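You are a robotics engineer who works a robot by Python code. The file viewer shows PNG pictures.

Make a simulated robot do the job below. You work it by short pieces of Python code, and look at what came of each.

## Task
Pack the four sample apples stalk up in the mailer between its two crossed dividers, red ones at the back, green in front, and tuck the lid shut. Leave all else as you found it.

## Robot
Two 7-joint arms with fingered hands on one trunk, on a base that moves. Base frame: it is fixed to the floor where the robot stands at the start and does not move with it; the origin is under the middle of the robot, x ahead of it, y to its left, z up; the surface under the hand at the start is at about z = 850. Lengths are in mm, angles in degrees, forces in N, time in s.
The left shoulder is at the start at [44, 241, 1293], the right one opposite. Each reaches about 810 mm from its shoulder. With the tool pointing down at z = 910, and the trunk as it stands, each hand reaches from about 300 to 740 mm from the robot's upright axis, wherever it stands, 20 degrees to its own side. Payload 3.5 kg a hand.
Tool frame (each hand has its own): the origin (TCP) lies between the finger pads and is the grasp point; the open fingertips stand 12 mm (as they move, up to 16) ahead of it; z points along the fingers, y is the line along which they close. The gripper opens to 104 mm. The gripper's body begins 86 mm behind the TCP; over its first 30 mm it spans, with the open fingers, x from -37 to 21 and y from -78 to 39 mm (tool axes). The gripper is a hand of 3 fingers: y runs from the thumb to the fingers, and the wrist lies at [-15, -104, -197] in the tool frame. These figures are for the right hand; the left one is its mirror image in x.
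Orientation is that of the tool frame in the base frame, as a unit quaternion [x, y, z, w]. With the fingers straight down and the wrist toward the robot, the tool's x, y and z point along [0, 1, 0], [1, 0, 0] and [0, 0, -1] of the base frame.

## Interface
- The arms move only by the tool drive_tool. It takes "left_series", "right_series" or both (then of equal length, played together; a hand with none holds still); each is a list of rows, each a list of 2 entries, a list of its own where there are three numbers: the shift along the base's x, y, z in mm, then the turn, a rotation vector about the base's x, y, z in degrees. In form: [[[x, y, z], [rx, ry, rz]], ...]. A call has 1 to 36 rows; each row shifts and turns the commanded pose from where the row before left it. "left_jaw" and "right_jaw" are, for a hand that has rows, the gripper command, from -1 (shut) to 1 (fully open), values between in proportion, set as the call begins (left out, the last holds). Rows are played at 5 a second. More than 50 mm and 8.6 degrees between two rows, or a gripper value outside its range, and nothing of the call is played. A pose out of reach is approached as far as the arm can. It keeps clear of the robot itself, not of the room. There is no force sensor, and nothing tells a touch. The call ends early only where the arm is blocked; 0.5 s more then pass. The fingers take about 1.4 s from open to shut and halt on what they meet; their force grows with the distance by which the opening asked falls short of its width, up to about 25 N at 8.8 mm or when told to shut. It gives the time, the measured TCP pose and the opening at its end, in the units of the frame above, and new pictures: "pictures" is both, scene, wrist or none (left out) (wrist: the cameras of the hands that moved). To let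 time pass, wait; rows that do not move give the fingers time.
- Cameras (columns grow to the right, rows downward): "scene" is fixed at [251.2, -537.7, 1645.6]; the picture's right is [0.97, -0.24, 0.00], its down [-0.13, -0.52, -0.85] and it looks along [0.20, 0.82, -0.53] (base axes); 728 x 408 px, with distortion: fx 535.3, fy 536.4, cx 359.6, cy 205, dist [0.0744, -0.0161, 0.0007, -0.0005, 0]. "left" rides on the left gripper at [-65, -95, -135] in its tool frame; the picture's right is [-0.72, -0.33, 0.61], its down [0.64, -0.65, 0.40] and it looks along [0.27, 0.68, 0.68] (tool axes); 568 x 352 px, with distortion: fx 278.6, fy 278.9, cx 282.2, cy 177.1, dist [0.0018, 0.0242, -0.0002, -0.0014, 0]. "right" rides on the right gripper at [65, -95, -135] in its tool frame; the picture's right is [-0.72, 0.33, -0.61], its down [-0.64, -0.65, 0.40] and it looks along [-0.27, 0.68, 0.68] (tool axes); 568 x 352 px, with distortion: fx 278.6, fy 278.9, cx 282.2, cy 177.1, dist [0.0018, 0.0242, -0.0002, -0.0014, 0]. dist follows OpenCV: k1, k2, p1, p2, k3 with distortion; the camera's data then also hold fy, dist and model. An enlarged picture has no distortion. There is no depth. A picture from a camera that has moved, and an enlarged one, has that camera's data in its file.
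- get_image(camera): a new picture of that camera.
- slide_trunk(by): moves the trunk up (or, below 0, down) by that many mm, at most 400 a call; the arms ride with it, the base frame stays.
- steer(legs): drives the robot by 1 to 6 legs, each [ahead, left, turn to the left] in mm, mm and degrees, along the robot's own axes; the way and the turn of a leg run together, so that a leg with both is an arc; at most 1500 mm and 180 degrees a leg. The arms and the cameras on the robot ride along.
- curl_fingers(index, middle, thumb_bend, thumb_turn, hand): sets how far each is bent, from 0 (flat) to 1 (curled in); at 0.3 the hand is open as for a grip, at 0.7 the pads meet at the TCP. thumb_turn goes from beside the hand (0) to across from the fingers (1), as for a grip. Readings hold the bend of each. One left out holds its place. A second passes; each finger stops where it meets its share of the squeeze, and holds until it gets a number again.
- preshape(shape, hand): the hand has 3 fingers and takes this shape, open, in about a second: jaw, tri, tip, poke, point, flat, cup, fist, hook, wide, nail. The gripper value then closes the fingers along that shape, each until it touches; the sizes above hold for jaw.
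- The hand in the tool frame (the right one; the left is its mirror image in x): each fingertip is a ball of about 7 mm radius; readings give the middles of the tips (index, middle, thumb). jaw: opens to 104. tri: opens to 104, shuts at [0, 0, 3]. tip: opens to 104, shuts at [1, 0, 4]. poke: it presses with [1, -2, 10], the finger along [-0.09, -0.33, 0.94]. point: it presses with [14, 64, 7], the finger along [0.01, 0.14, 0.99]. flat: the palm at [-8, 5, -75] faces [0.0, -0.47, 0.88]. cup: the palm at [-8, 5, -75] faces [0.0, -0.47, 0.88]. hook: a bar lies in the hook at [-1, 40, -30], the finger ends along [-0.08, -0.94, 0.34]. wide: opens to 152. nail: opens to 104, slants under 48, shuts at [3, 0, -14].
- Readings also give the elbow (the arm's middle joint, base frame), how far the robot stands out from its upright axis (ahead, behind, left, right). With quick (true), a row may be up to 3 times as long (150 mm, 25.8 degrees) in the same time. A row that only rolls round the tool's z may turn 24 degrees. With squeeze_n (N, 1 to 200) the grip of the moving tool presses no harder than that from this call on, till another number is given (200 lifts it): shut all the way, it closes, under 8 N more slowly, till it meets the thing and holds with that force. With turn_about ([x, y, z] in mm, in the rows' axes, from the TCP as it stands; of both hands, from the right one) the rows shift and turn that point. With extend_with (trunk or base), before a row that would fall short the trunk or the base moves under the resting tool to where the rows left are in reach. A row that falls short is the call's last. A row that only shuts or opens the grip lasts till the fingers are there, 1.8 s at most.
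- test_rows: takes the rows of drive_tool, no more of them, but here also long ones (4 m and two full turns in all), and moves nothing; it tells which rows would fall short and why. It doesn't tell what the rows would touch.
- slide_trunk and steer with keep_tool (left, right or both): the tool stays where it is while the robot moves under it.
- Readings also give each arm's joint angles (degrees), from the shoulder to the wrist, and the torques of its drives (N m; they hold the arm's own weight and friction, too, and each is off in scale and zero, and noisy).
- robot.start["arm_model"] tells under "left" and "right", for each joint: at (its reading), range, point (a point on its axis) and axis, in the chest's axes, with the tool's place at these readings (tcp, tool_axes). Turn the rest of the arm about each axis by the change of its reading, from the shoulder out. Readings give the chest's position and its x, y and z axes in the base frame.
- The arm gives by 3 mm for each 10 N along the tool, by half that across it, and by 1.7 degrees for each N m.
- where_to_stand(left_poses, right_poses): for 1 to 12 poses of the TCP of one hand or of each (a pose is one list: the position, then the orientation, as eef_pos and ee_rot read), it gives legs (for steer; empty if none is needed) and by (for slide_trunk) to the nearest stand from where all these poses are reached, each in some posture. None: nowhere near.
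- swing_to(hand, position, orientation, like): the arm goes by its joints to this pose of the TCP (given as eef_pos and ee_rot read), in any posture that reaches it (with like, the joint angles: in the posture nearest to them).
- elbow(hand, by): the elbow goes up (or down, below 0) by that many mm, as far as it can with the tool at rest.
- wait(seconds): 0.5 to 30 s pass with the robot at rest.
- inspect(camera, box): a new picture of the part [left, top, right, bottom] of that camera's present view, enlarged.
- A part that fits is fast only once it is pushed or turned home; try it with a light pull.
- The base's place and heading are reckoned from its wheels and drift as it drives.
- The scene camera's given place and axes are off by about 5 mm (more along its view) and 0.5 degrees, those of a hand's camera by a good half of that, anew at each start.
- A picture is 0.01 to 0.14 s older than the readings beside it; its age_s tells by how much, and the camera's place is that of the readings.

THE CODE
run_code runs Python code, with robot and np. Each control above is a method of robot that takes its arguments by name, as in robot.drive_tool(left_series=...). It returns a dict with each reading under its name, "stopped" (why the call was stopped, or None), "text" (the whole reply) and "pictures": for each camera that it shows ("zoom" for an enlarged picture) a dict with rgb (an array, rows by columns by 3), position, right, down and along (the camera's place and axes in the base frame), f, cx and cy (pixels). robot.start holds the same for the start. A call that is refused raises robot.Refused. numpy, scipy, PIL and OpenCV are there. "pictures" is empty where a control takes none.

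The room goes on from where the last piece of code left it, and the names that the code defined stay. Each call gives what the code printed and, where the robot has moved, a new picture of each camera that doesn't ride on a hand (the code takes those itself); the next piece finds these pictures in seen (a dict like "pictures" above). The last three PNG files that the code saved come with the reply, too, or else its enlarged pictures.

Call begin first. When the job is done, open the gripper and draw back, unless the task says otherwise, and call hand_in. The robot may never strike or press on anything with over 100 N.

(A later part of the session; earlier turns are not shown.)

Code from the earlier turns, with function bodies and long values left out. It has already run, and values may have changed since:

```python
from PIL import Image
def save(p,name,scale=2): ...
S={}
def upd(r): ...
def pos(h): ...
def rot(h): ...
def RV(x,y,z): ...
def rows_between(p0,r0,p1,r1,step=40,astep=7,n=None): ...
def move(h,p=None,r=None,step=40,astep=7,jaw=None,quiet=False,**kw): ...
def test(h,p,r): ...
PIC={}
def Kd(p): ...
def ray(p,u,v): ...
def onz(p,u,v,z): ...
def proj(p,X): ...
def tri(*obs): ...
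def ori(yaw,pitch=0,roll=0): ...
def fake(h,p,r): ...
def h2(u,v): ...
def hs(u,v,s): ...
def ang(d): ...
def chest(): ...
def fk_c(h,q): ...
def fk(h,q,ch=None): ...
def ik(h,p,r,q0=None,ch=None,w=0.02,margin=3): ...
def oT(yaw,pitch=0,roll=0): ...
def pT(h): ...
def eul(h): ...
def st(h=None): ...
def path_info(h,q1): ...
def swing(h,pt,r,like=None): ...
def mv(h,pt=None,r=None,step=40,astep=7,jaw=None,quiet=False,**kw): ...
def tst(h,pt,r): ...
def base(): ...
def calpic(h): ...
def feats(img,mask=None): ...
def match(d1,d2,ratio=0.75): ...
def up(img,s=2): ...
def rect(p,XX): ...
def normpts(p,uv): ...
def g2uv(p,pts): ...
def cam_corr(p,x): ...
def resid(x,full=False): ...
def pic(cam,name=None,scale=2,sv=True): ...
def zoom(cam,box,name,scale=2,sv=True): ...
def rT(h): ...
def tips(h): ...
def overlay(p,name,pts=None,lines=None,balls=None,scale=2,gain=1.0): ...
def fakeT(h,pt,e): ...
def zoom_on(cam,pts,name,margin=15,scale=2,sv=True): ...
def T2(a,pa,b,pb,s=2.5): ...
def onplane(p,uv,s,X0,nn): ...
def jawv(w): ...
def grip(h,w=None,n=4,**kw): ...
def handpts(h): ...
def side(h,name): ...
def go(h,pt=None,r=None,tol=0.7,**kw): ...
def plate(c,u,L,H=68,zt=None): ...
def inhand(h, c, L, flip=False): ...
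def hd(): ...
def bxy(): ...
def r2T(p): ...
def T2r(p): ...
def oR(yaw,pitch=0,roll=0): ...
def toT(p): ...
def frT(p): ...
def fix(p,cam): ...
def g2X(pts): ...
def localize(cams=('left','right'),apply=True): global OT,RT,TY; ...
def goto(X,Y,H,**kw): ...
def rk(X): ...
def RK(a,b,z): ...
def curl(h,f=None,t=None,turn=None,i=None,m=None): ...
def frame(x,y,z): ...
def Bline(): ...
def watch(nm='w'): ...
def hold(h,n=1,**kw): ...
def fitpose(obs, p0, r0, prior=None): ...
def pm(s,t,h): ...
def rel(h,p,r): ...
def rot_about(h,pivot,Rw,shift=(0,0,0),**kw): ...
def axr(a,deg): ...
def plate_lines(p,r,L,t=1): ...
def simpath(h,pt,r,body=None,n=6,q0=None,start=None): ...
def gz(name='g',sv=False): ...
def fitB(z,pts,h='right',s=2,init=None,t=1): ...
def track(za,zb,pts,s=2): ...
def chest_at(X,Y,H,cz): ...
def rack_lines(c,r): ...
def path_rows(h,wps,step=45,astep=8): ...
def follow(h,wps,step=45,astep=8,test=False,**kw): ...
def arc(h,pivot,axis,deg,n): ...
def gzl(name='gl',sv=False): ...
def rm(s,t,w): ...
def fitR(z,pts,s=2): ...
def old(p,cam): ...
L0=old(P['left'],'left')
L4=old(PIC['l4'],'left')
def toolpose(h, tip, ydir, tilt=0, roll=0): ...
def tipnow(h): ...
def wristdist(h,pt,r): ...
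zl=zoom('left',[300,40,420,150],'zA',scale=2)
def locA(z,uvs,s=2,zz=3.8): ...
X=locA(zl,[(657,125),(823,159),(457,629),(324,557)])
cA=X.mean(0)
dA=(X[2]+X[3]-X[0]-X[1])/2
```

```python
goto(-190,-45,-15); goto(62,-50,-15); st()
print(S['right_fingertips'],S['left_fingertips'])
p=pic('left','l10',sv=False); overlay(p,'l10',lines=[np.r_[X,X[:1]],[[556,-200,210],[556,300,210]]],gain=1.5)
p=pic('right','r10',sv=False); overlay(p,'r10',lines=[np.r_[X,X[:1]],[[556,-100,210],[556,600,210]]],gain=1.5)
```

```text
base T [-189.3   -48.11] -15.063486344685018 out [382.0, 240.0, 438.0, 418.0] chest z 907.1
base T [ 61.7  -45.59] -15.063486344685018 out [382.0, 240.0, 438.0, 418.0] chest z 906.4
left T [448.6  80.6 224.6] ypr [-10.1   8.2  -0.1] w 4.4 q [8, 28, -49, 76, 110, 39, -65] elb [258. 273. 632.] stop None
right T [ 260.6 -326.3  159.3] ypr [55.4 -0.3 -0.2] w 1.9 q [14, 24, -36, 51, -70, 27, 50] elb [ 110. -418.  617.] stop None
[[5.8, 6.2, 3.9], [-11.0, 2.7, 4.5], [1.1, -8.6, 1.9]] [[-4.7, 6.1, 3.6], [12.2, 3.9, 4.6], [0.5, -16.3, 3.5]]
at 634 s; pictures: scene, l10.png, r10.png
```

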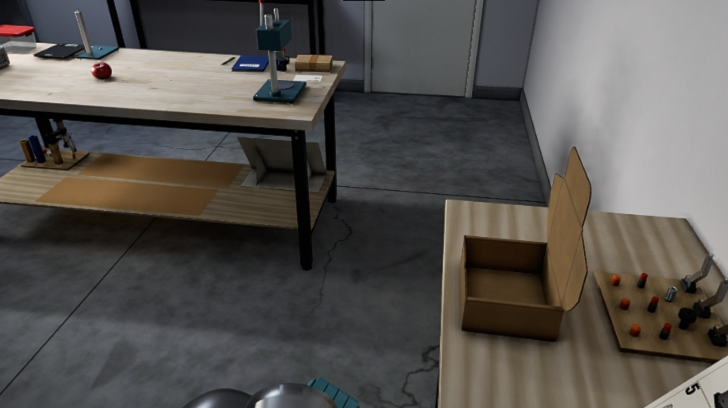

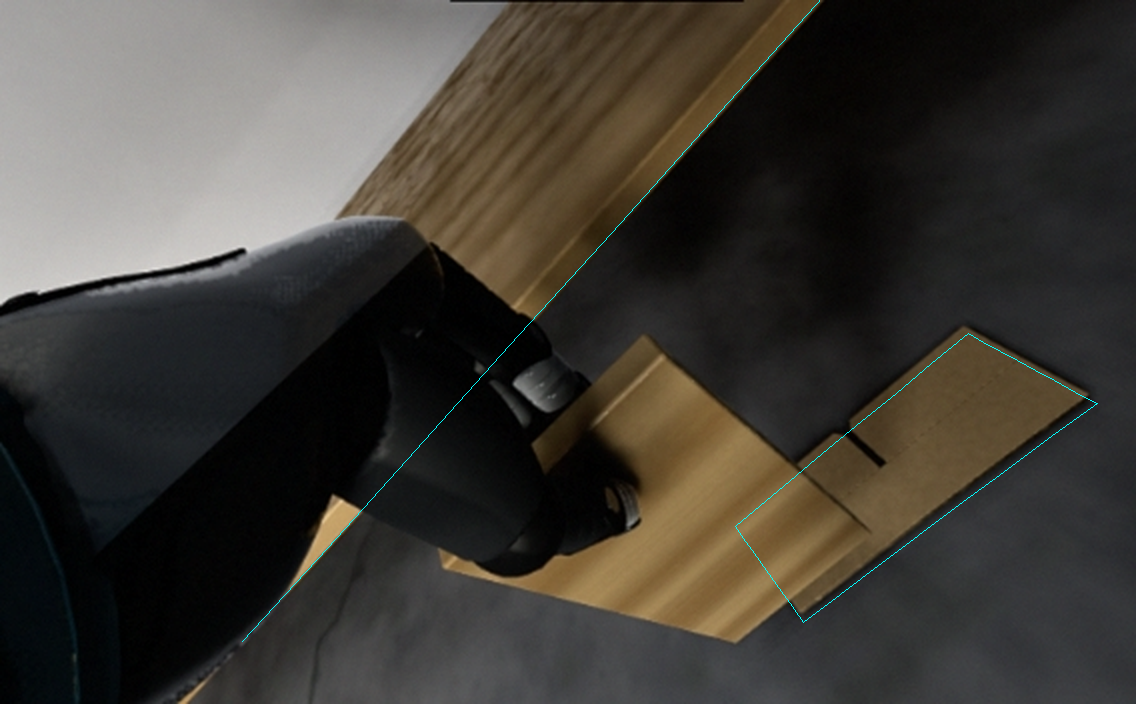

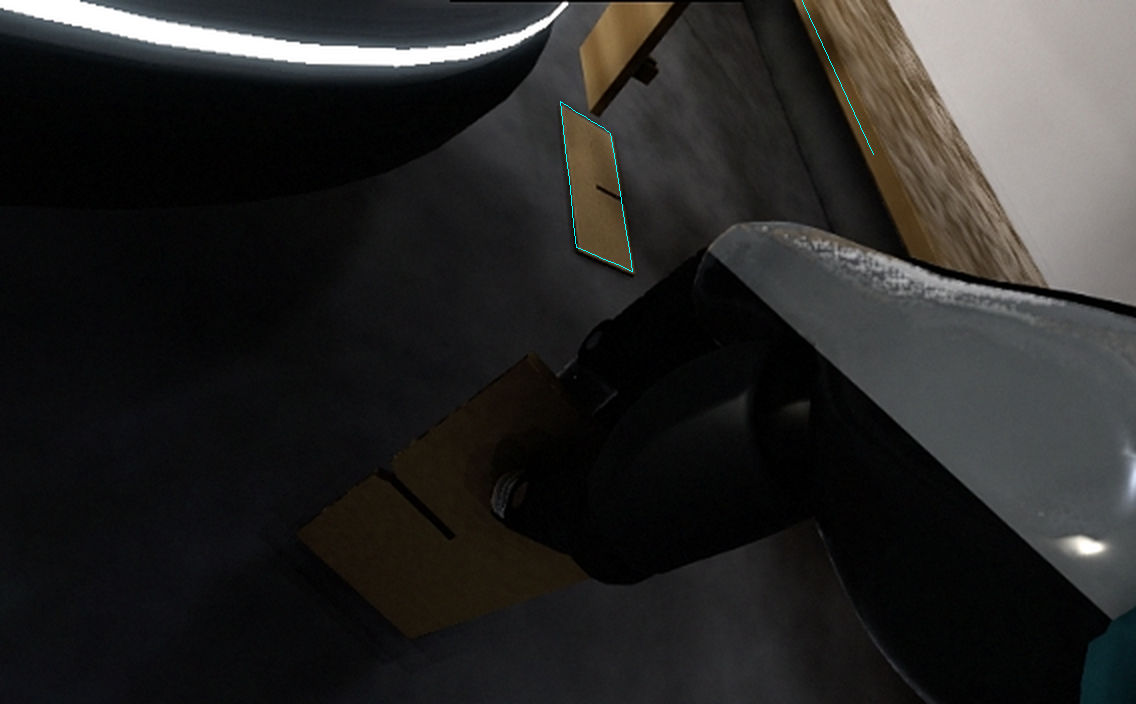

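```python
def lineY(obs,s=2):
    # line parallel to Y': find X,z from rays
    A=[];b=[]
    for p,uv in obs:
        o,w=ray(p,*hs(*uv,s)); nn_=np.array([w[2],-w[0]]); nn_/=np.linalg.norm(nn_); A.append(nn_); b.append(nn_@o[[0,2]])
    x,res,_,_=np.linalg.lstsq(np.array(A),np.array(b),rcond=None); return x,np.array(A)@x-b
a,b=PIC['l10'],PIC['r10']
print('bottom',lineY([(a,(820,0)),(a,(535,318)),(b,(797,0)),(b,(905,257))]))
print('top',lineY([(a,(782,0)),(a,(514,305)),(L0,(643,475)),(L0,(1136,355)),(L4,(790,400))]))
z2=gzl('gl2',True)
z3=zoom('left',[370,140,568,330],'zA')
```

```text
bottom (array([571.06, 200.83]), array([-0.01,  0.09,  2.37, -2.45]))
top (array([548.04, 227.61]), array([ 0.23, -0.26,  2.21,  0.83, -3.02]))
at 634 s; pictures: gl2.png, zA.png
```

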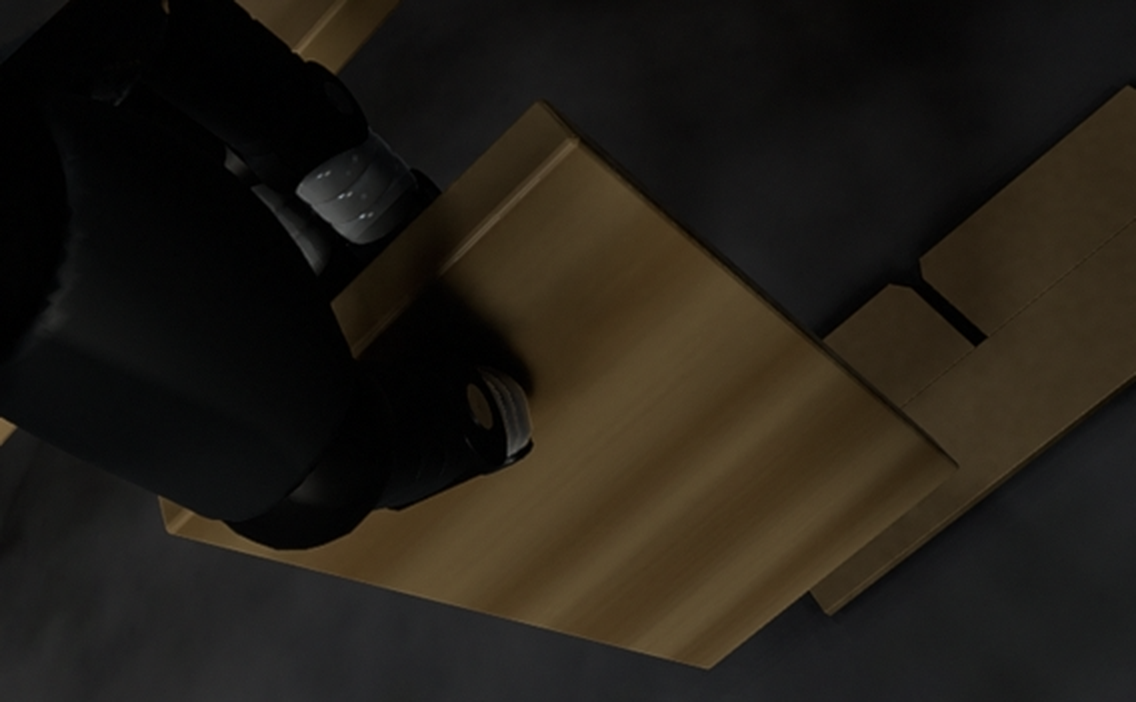

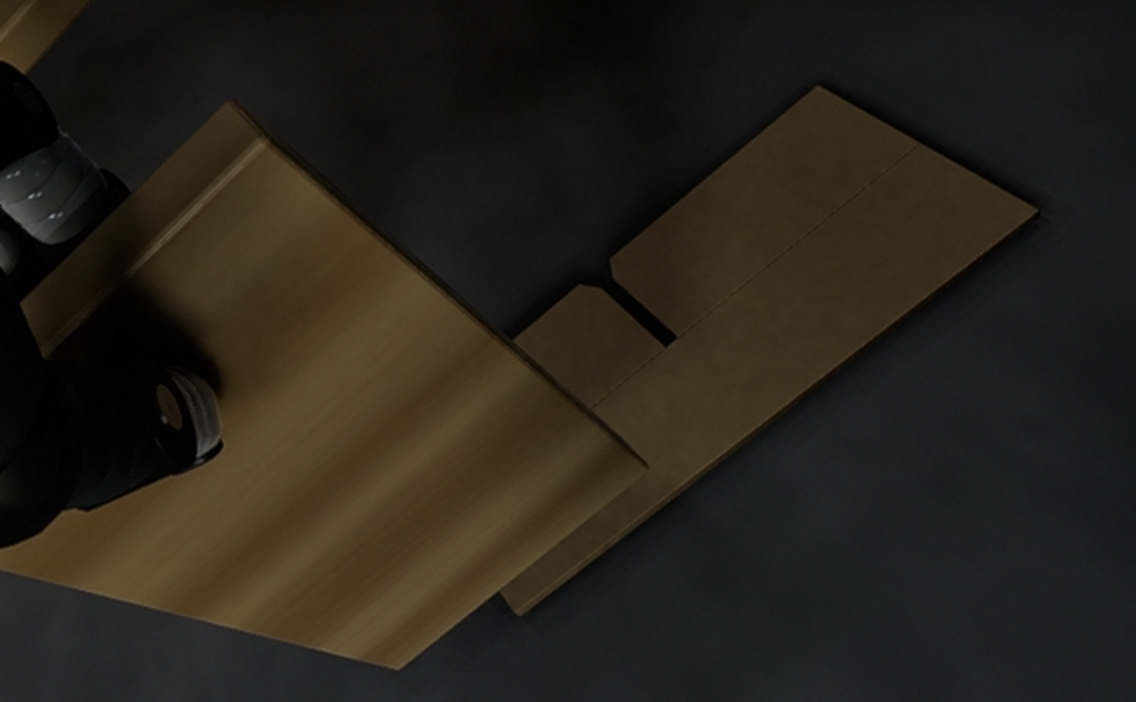

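```python
RP=dict(a=(576,138),a2=(540,99),b=(957,466),c=(709,669),d=(166,532)); HR_=fitR(z2,RP)
X3=locA(z3,[(819,85),(1038,212),(520,613)])
X=np.r_[X3,[X3[0]+X3[2]-X3[1]]]; cA=X.mean(0); aA=ang(X[2]-X[1]); print(cA,aA)
fwd=RV(0,0,aA-90).apply([1,0,0]); cA0=cA*[1,1,0]
pt,r=toolpose('left',cA0+fwd*10+[0,0,25],aA-90,13); mv('left',pt,r,step=15,astep=3)
pt,r=toolpose('left',cA0+fwd*47+[0,0,12],aA-90,13); go('left',pt,r,step=10); print(tipnow('left')[0])
z2=gzl('gl2',True)
zr=zoom_on('right',np.r_[X,[[560,0,230],[560,60,0]]],'zr')
```

```text
fit rms 1.28 max 2.2
rack in hand: centre [-1.4  -9.17 74.09] long [ 0.01 -0.05  1.  ] width [-0.99  0.12  0.01] tip [ -0.67 -14.33 171.95]
[[522.27 -92.97   3.8 ]
 [453.12 -87.05   3.8 ]
 [466.2   93.62   3.8 ]]
[494.23   0.33   3.8 ] 85.85903654140458
left T [469.5   4.1 194.7] ypr [-11.1  15.8   1.1] w 4.3 q [18, 11, -55, 51, 92, 45, -49] elb [280. 180. 596.] stop None
left T [508.    0.7 180.6] ypr [-11.1  15.8   1.1] w 4.2 q [25, 8, -55, 40, 90, 42, -43] elb [311. 153. 593.] stop None
[[540.98  -2.98  11.27]
 [537.96 -46.38  11.29]
 [544.    40.41  11.25]]
at 638 s; pictures: scene, gl2.png, zr.png
```

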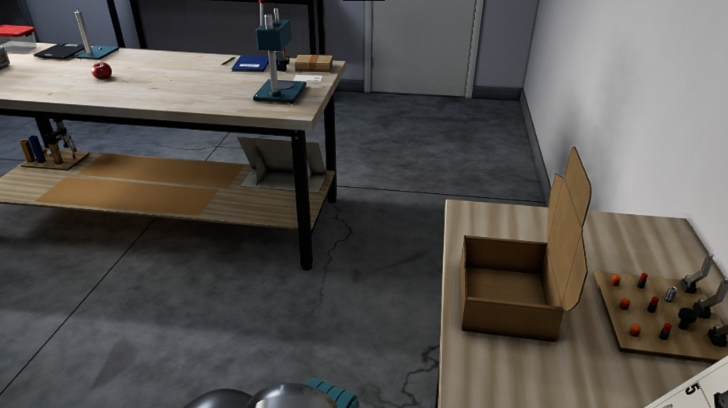

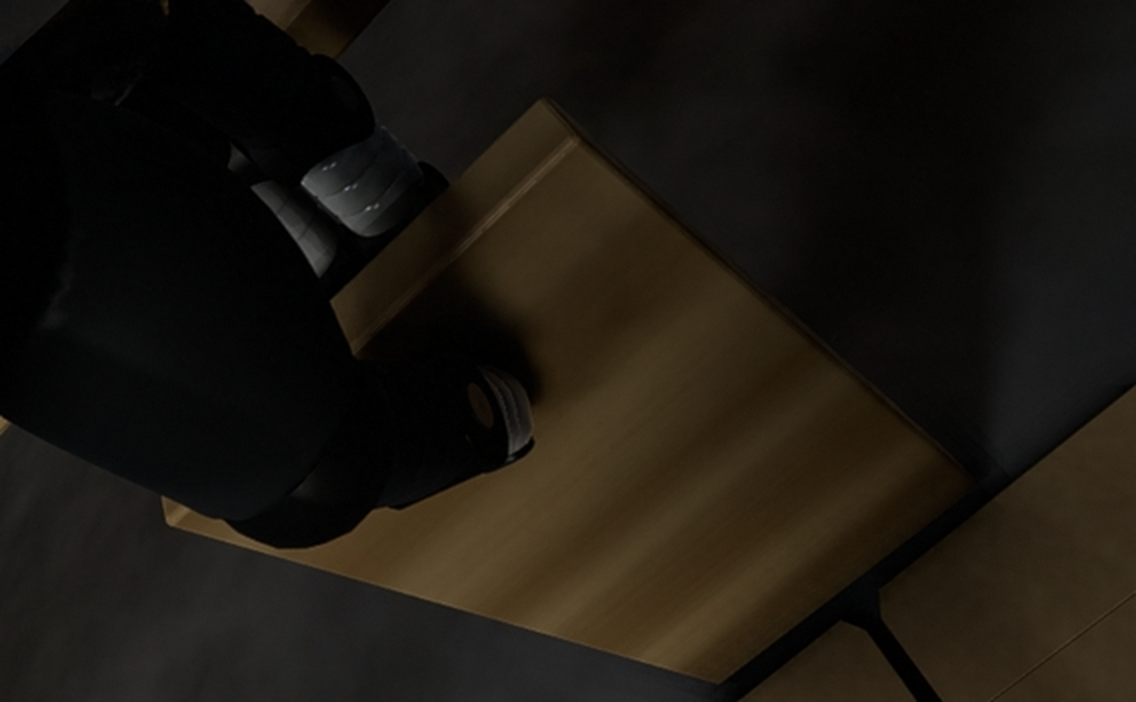

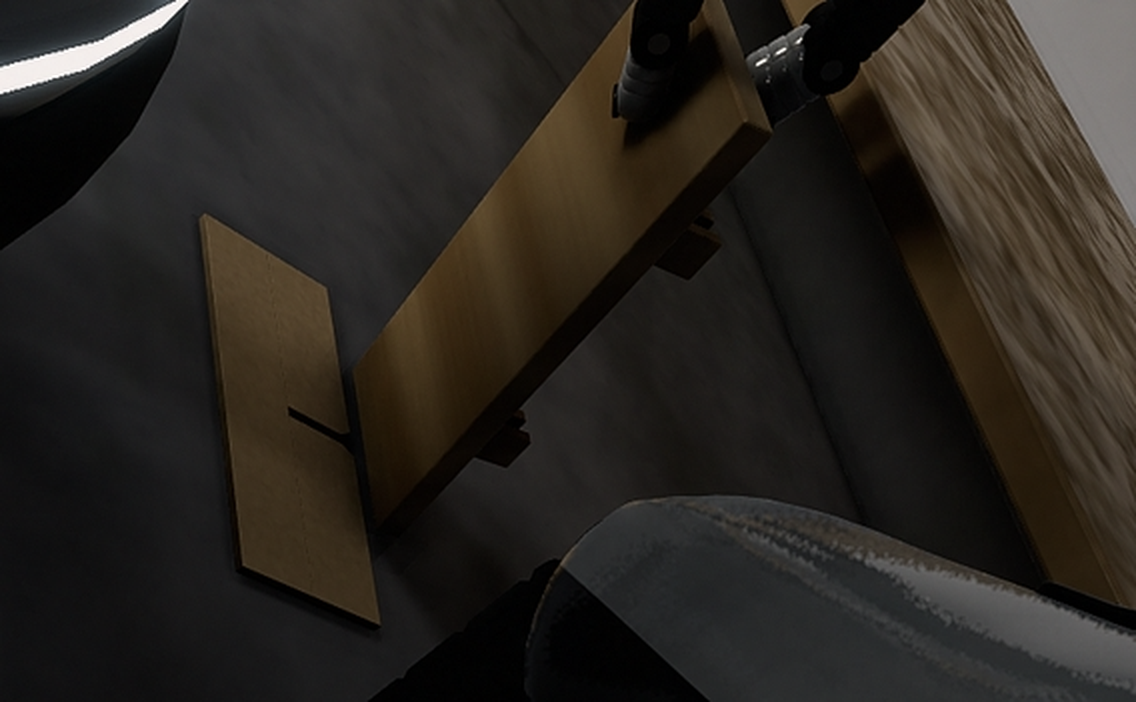

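```python
RP=dict(a=(577,135),a2=(543,96),b=(978,481),c=(718,683),d=(168,524)); HR_=fitR(z2,RP); print(tipnow('left')[0])
Xr=locA(zr,[(380,624),(238,566),(204,214),(328,289)])
print(T2(z2,(978,481),zr,(375,533),2),T2(z2,(718,683),zr,(355,373),2),T2(z2,(577,135),zr,(749,122),2))
print('A edge seen from left',onz(z2,*hs(880,590,2),3.8),onz(z2,*hs(1136,387,2),3.8),onz(z2,*hs(842,619,2),3.8))
```

```text
fit rms 1.4 max 2.2
rack in hand: centre [ -3.53 -11.76  74.07] long [ 0.   -0.08  1.  ] width [-0.99  0.1   0.01] tip [ -3.42 -19.55 171.76]
[[535.48  -4.71   9.98]
 [531.75 -48.05  10.  ]
 [539.21  38.63   9.97]]
[[520.17 -91.15   3.8 ]
 [448.9  -87.39   3.8 ]
 [464.38  94.56   3.8 ]
 [534.86  90.07   3.8 ]]
(array([528.07, -47.54,   6.15]), [1.2, 1.2]) (array([537.4 ,  40.68,   6.1 ]), [0.1, 0.1]) (array([488.54, -44.  , 200.43]), [0.7, 0.7])
A edge seen from left [527.42  -9.94   3.8 ] [521.1  -91.28   3.8 ] [528.64   2.78   3.8 ]
at 638 s; pictures: none, as the robot has not moved
```

```python
go('left',pT('left')+[1.5,0,-5.5],step=3); print(tipnow('left')[0])
zr0=zoom_on('right',np.r_[X,[[560,0,60],[400,0,0]]],'zr0',sv=False)
mv('left',pT('left')-fwd*45,step=6); print(tipnow('left')[0])
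z2=gzl('gl2',True)
zr=zoom_on('right',np.r_[X,[[560,0,60],[400,0,0]]],'zr',sv=False)
Image.fromarray(np.clip(np.hstack([zr0['rgb'],zr['rgb']])*1.8,0,255).astype(np.uint8)).save('diff.png')
```

```text
left T [509.   -0.9 175.6] ypr [-11.3  15.7   1.5] w 5.1 q [27, 6, -56, 34, 88, 43, -39] elb [316. 141. 593.] stop None
[[536.43  -5.38   4.94]
 [532.65 -48.71   4.71]
 [540.2   37.96   5.18]]
left T [463.8   4.6 172.4] ypr [-11.4  15.9   1.5] w 5.0 q [22, 6, -57, 36, 86, 47, -38] elb [291. 148. 594.] stop None
[[491.67   0.16   1.81]
 [487.86 -43.17   1.55]
 [495.48  43.49   2.08]]
at 642 s; pictures: scene, gl2.png, diff.png
```

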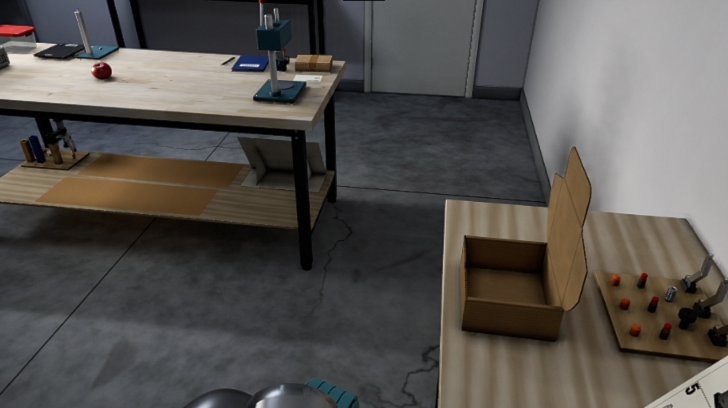

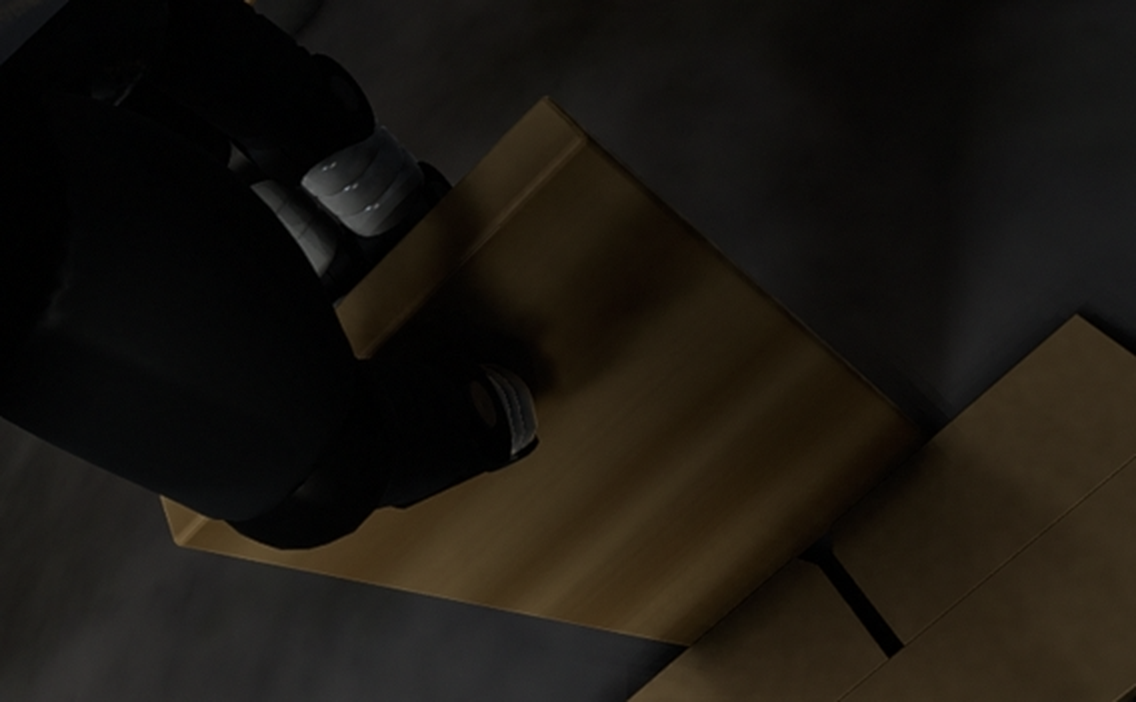

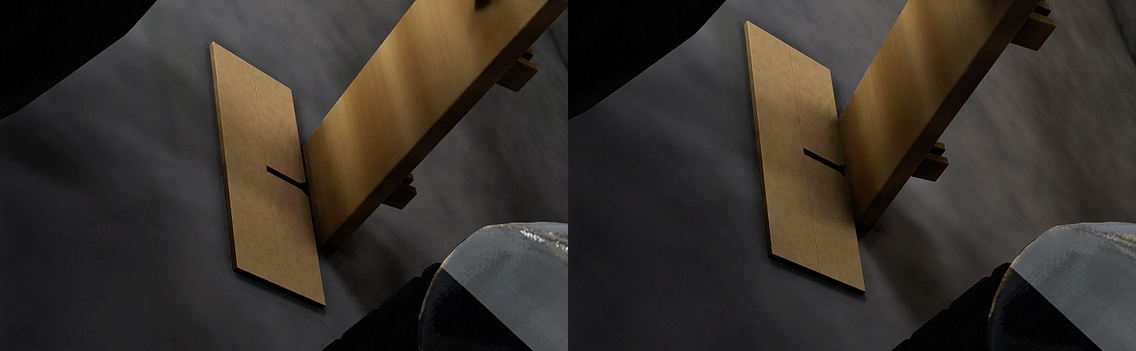

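```python
tp=tipnow('left')[0][0]
pt,r=toolpose('left',[tp[0]-45,tp[1]+3,3.5],aA-90,4); mv('left',pt,r,step=6,astep=1); print(tipnow('left')[0])
z2=gzl('gl2',True)
zr=zoom_on('right',np.r_[X-[90,0,0],[[520,0,100],[330,0,0]]],'zr')
```

```text
left T [443.1   6.6 178.3] ypr [-10.5   8.5   0.4] w 5.2 q [17, 11, -53, 52, 99, 40, -55] elb [275. 180. 598.] stop None
[[448.7    3.19   5.52]
 [445.32 -40.18   5.51]
 [452.08  46.56   5.54]]
at 644 s; pictures: scene, gl2.png, zr.png
```

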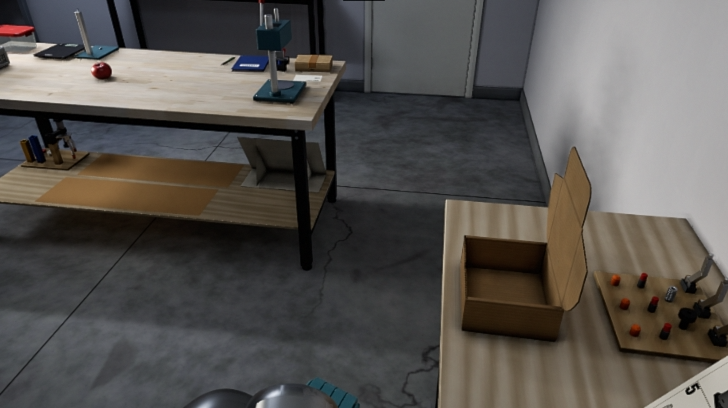

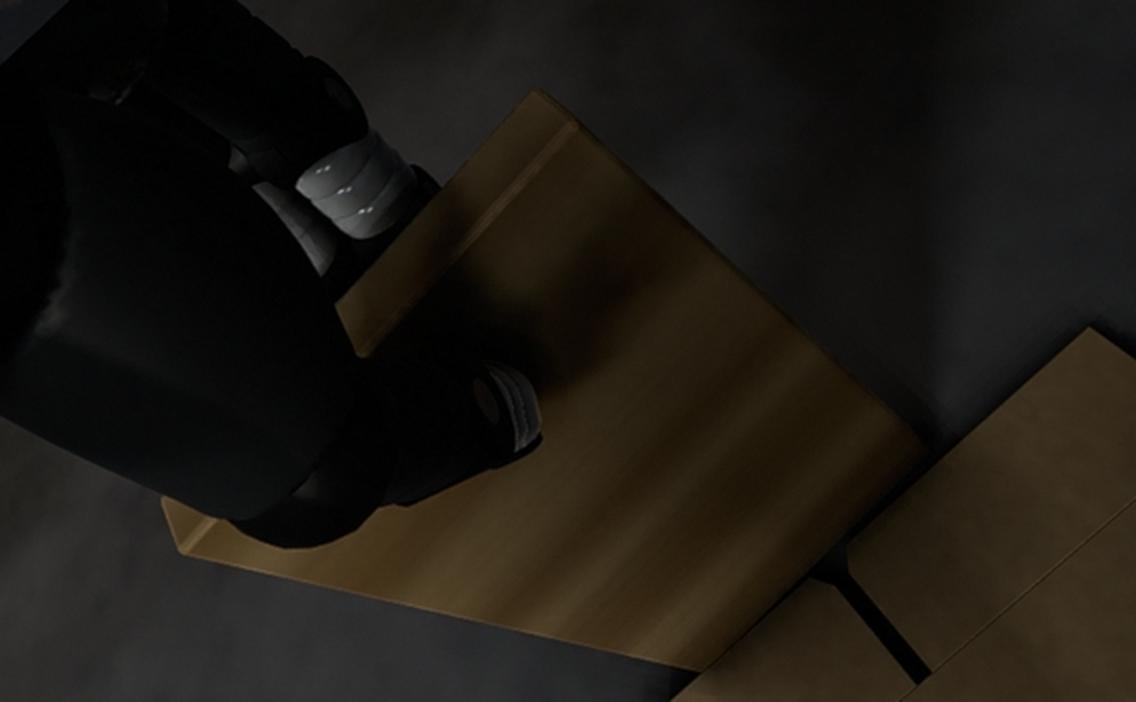

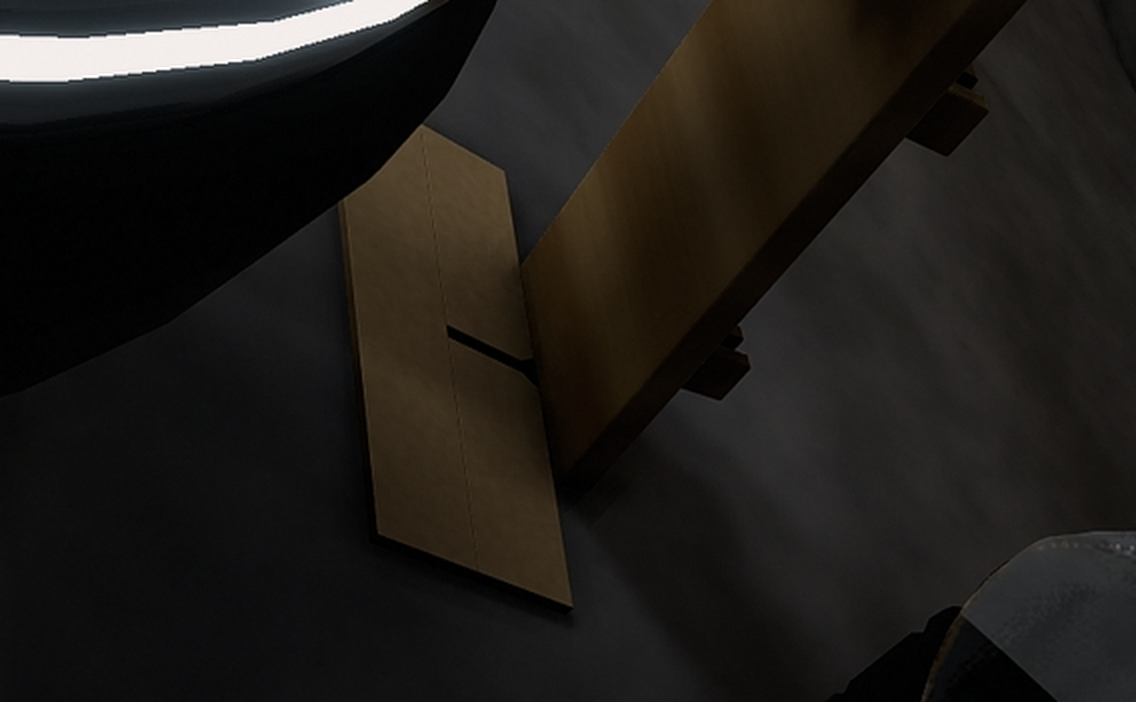

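```python
RP=dict(a=(578,123),a2=(537,88),b=(934,447),c=(703,671),d=(182,554)); HR_=fitR(z2,RP); print(tipnow('left')[0])
Xr=locA(zr,[(572,605),(377,534),(504,170)])
print(T2(z2,(934,447),zr,(561,485),2),T2(z2,(703,671),zr,(522,268),2))
print('A seen from left',onz(z2,*hs(1089,326,2),3.8),onz(z2,*hs(931,673,2),3.8))
```

```text
fit rms 1.54 max 2.8
rack in hand: centre [ 0.92 -9.29 74.92] long [ 0.02 -0.03  1.  ] width [-0.98  0.21  0.03] tip [  3.18 -12.12 172.85]
[[457.28   8.32   5.59]
 [458.49 -35.17   5.42]
 [456.07  51.8    5.76]]
[[448.72 -83.97   3.8 ]
 [379.36 -83.65   3.8 ]
 [452.02  98.31   3.8 ]]
(array([455.03, -35.51,   2.11]), [0.3, 0.3]) (array([452.82,  53.04,   3.85]), [0.4, 0.4])
A seen from left [450.19 -85.16   3.8 ] [416.93   5.01   3.8 ]
at 644 s; pictures: none, as the robot has not moved
```

```python
go('left',pT('left')+[0,0,-1.5],step=2,tol=0.5)
b0=bxy()
for k in (1,2):
    goto(b0[0]-55*k,b0[1],hd())
st()
z2=gzl('gl2',True); p=pic('right','r10',sv=False); overlay(p,'r10',gain=1.8)
```

```text
left T [443.2   6.8 176.7] ypr [-10.5   8.5   0.4] w 5.6 q [17, 10, -53, 51, 98, 40, -54] elb [274. 179. 596.] stop None
base T [  3.13 -47.99] -15.063486344685018 out [395.0, 240.0, 349.0, 419.0] chest z 905.3
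base T [-46.43 -39.92] -15.063486344685018 out [395.0, 240.0, 349.0, 419.0] chest z 906.8
left T [335.8   9.4 176.4] ypr [-10.5   8.5   0.4] w 4.6 q [17, 10, -53, 51, 98, 40, -54] elb [169. 183. 598.] stop None
right T [ 153.1 -322.8  158.9] ypr [55.2 -0.5 -0.1] w 1.9 q [14, 24, -36, 51, -70, 27, 50] elb [   1. -415.  616.] stop None
at 648 s; pictures: scene, gl2.png, r10.png
```

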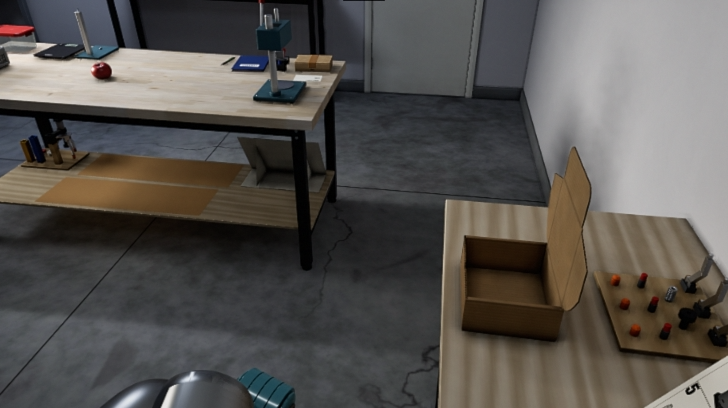

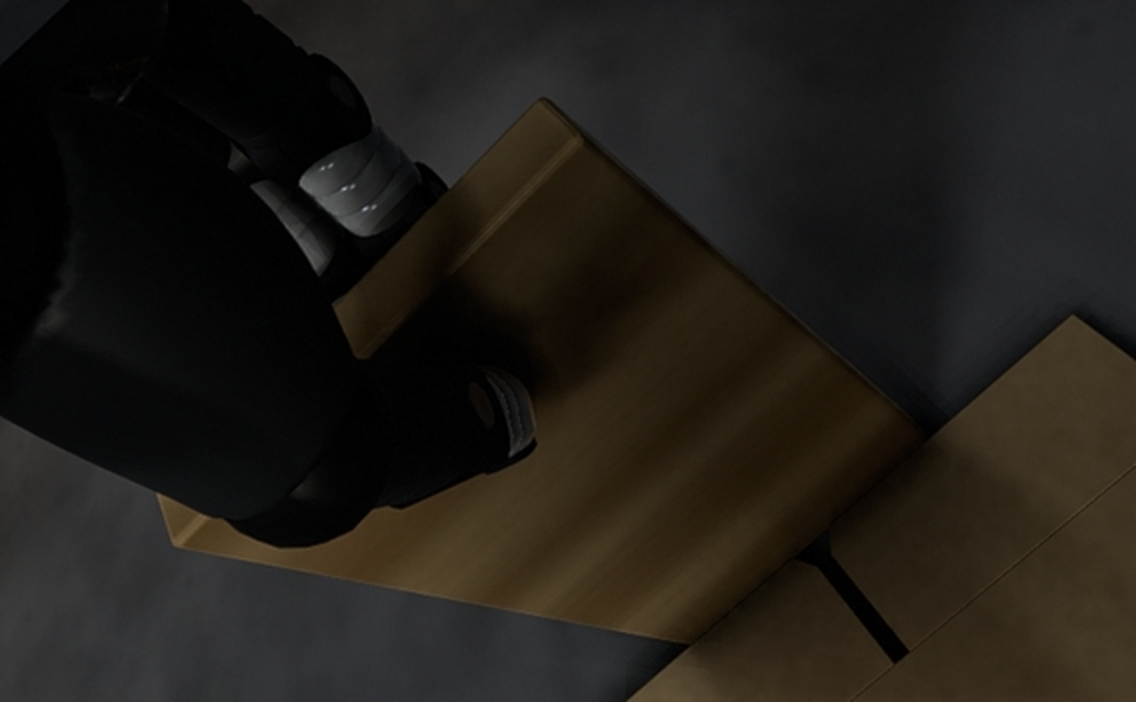

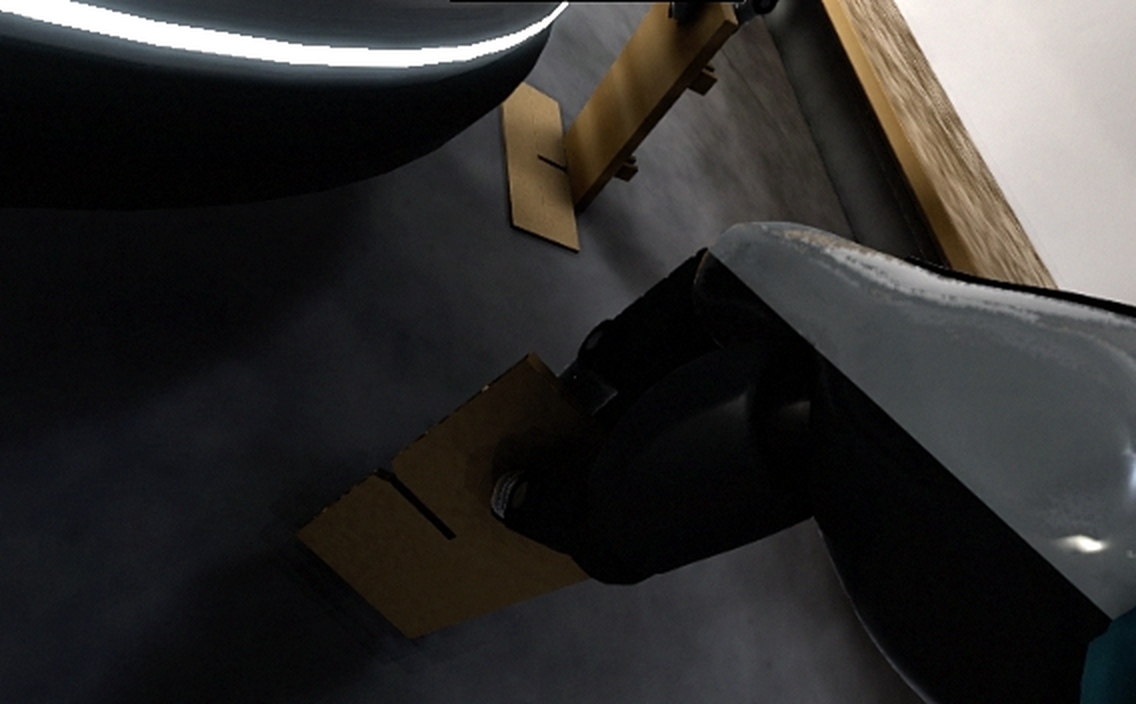

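```python
mv('left',pT('left')+[22,0,0],step=6); mv('left',pT('left')+[0,40,60],step=15)
z3=zoom('left',[330,130,568,352],'zA'); z2=gzl('gl2',True)
```

```text
left T [357.5   8.7 177.1] ypr [-10.5   8.4   0.3] w 5.0 q [19, 10, -51, 51, 100, 38, -56] elb [178. 179. 598.] stop None
left T [357.7  48.1 237.8] ypr [-10.5   8.5   0.4] w 5.2 q [8, 23, -45, 79, 114, 39, -76] elb [147. 259. 621.] stop None
at 651 s; pictures: scene, zA.png, gl2.png
```

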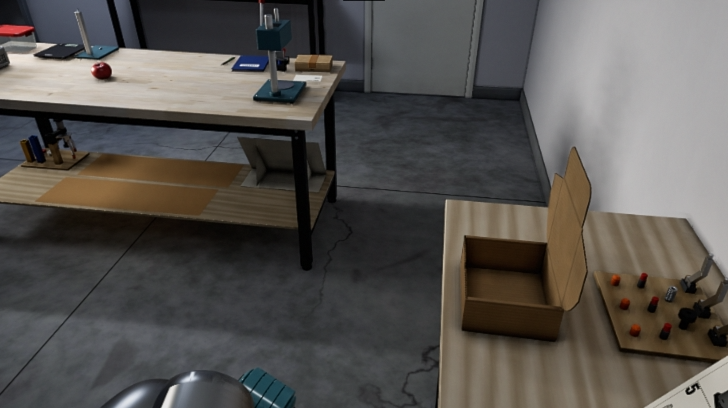

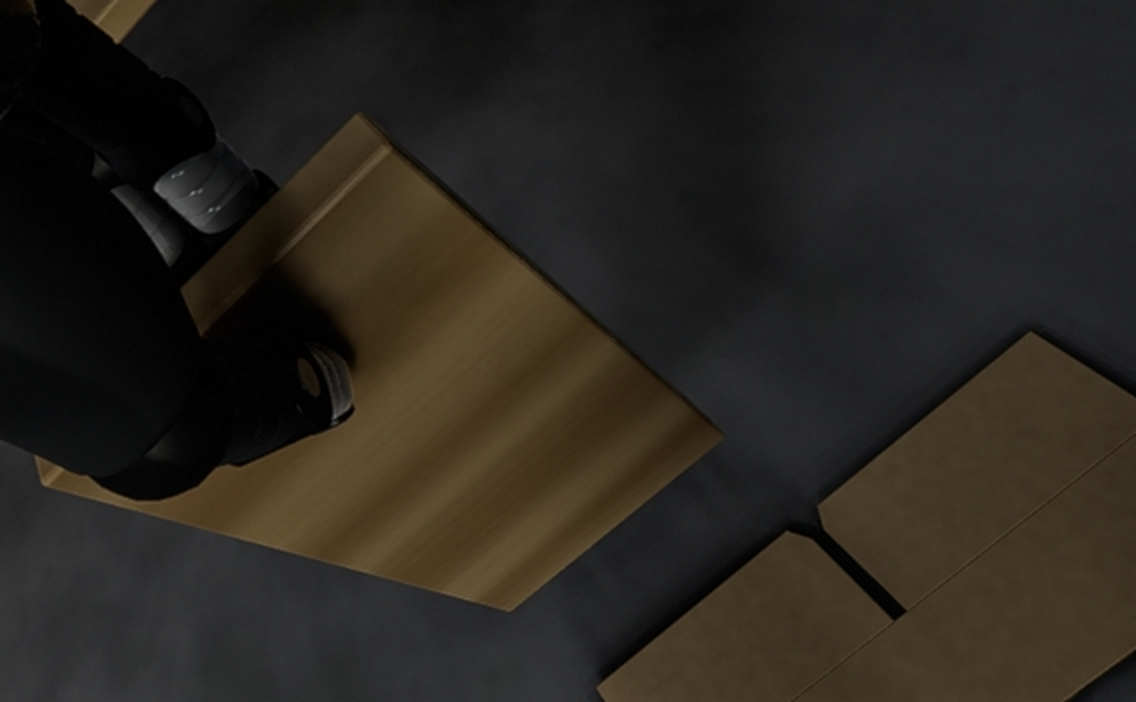

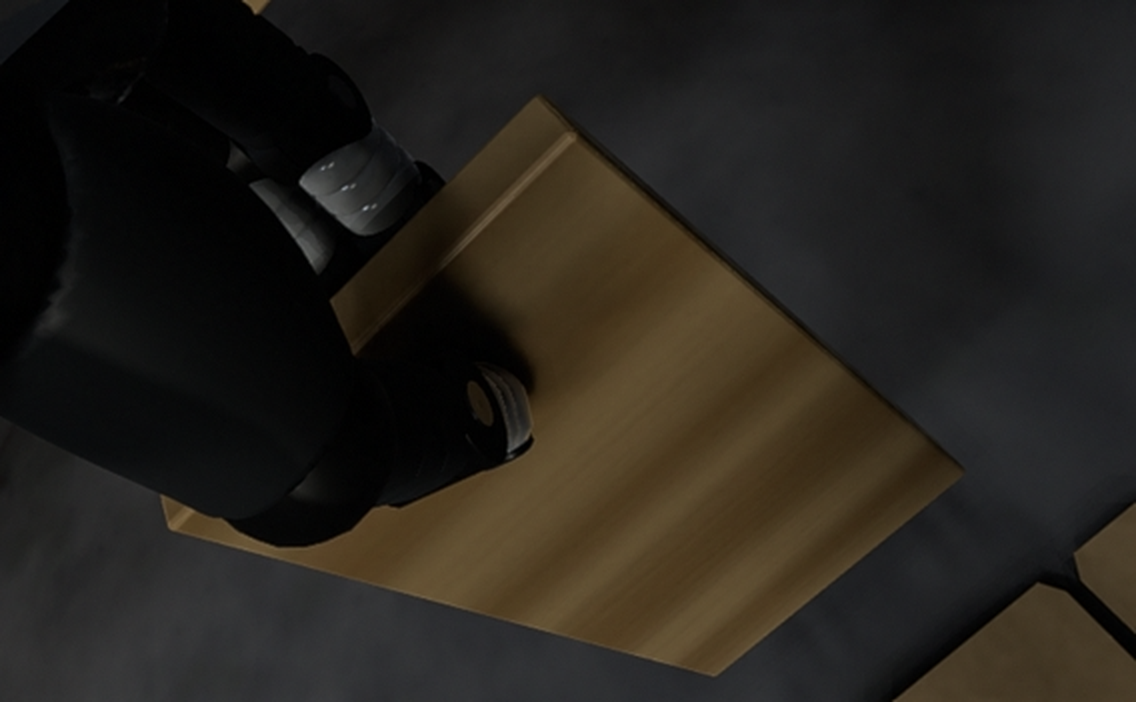

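```python
RP=dict(a=(575,131),a2=(538,95),b=(964,469),c=(717,675),d=(169,529)); HR_=fitR(z2,RP)
X3=locA(z3,[(1030,331),(598,687),(905,611),(895,621)])
aA=ang(X3[1]-X3[0]); cA=(X3[2]+X3[3])/2; print(cA,aA,np.linalg.norm(X3[1]-X3[0]))
Hh=aA-74; bt=cA-RV(0,0,Hh).apply([283,-74,0]); print(bt,Hh)
pt,r=toolpose('left',r2T([310,120,60]),hd()+270+20,0); simpath('left',pt,r,n=4)
```

```text
fit rms 1.26 max 2.5
rack in hand: centre [-0.26 -8.97 75.43] long [ 0.   -0.06  1.  ] width [-0.99  0.13  0.01] tip [  0.1  -15.26 173.23]
[[348.18 -83.59   3.8 ]
 [355.41  98.9    3.8 ]
 [316.89   7.36   3.8 ]
 [316.66  11.58   3.8 ]]
[316.78   9.47   3.8 ] 87.7300696576261 182.63507617607388
[24.3  14.18  3.8 ] 13.730069657626103
[10, 29, -50, 80, 113, 27, -83] 0.0 elb [166. 281. 630.] wr [235. 111. 419.] 
[16, 34, -59, 81, 116, 17, -92] 0.0 elb [199. 295. 636.] wr [253. 124. 421.] 
[30, 38, -77, 80, 123, 9, -100] 0.0 elb [254. 296. 643.] wr [278. 124. 423.] 
[47, 36, -99, 78, 126, 3, -102] 0.0 elb [316. 271. 650.] wr [305. 107. 424.]
at 651 s; pictures: none, as the robot has not moved
```

```python
mv('left',r2T([330,190,240]),oR(-30,0),step=20,astep=4)
goto(-46,10,Hh); goto(bt[0],bt[1],Hh); print(T2r(cA),aA-hd())
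dA=RV(0,0,aA).apply([1,0,0]); cA0=cA*[1,1,0]
ptR,rR=toolpose('right',cA0-dA*(91+2+25)+[0,0,14],aA+180,4); ptL,rL=toolpose('left',cA0+dA*(91+4+25)+[0,0,14],aA+180,0)
tst('right',ptR,rR); tst('left',ptL+[0,0,20],rL)
```

```text
left T [321.6  58.4 238.4] ypr [-45.2  -0.   -0.1] w 5.2 q [17, 40, -62, 86, 135, 22, -101] elb [210. 317. 648.] stop None
base T [-45.74   6.05] 13.436513655314986 out [379.0, 240.0, 490.0, 419.0] chest z 905.4
base T [25.77 14.31] 13.436513655314986 out [378.0, 240.0, 490.0, 419.0] chest z 905.3
[281.92 -72.34   3.8 ] 74.29355600231112
every row is in reach
right fingertips at the last pose, as now bent (base frame): [[238.0, -205.0, 140.0], [253.0, -213.0, 140.0], [238.0, -221.0, 141.0]]
every row is in reach
left fingertips at the last pose, as now bent (base frame): [[334.0, -17.0, 205.0], [349.0, -23.0, 205.0], [350.0, -1.0, 205.0]]
at 657 s; pictures: scene
```

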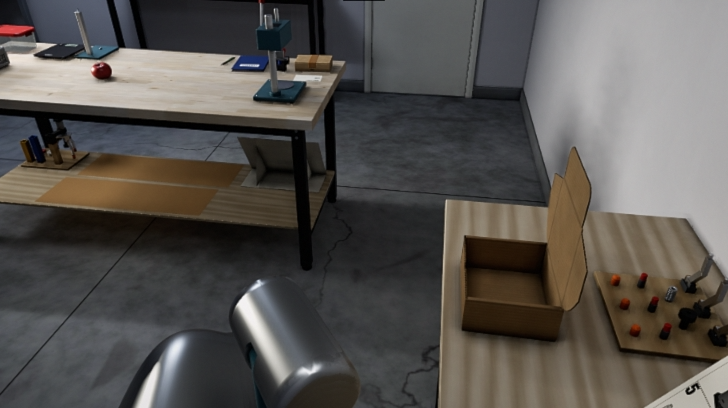

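```python
mv('left',ptL+[0,0,25],rL,step=15,astep=4); go('left',ptL,rL,step=8)
go('right',ptR,rR,step=8,astep=3)
def br(p,name,g=0.6,scale=2):
    q=dict(p); q['rgb']=np.clip(255*(p['rgb']/255.)**g,0,255).astype(np.uint8); save(q,name+'.png',scale)
def look():
    global zl,zr
    zl=zoom('left',[190,120,530,340],'zl',sv=False); zr=zoom('right',[40,120,380,340],'zr',sv=False); br(zl,'zl'); br(zr,'zr')
look()
```

```text
left T [323.3 125.7 213.7] ypr [-99.7   3.5  -0.3] w 3.9 q [61, 13, -117, 57, 130, -19, -112] elb [290. 372. 640.] stop None
left T [321.6 124.7 186.6] ypr [-99.6   3.6  -0.4] w 5.5 q [54, 9, -108, 42, 131, -26, -122] elb [270. 342. 620.] stop None
right T [309.2 -95.9 144.8] ypr [95.9  1.9  1. ] w 2.8 q [20, 18, -40, 40, -73, 33, 42] elb [ 262. -252.  604.] stop None
at 668 s; pictures: scene, zl.png, zr.png
```

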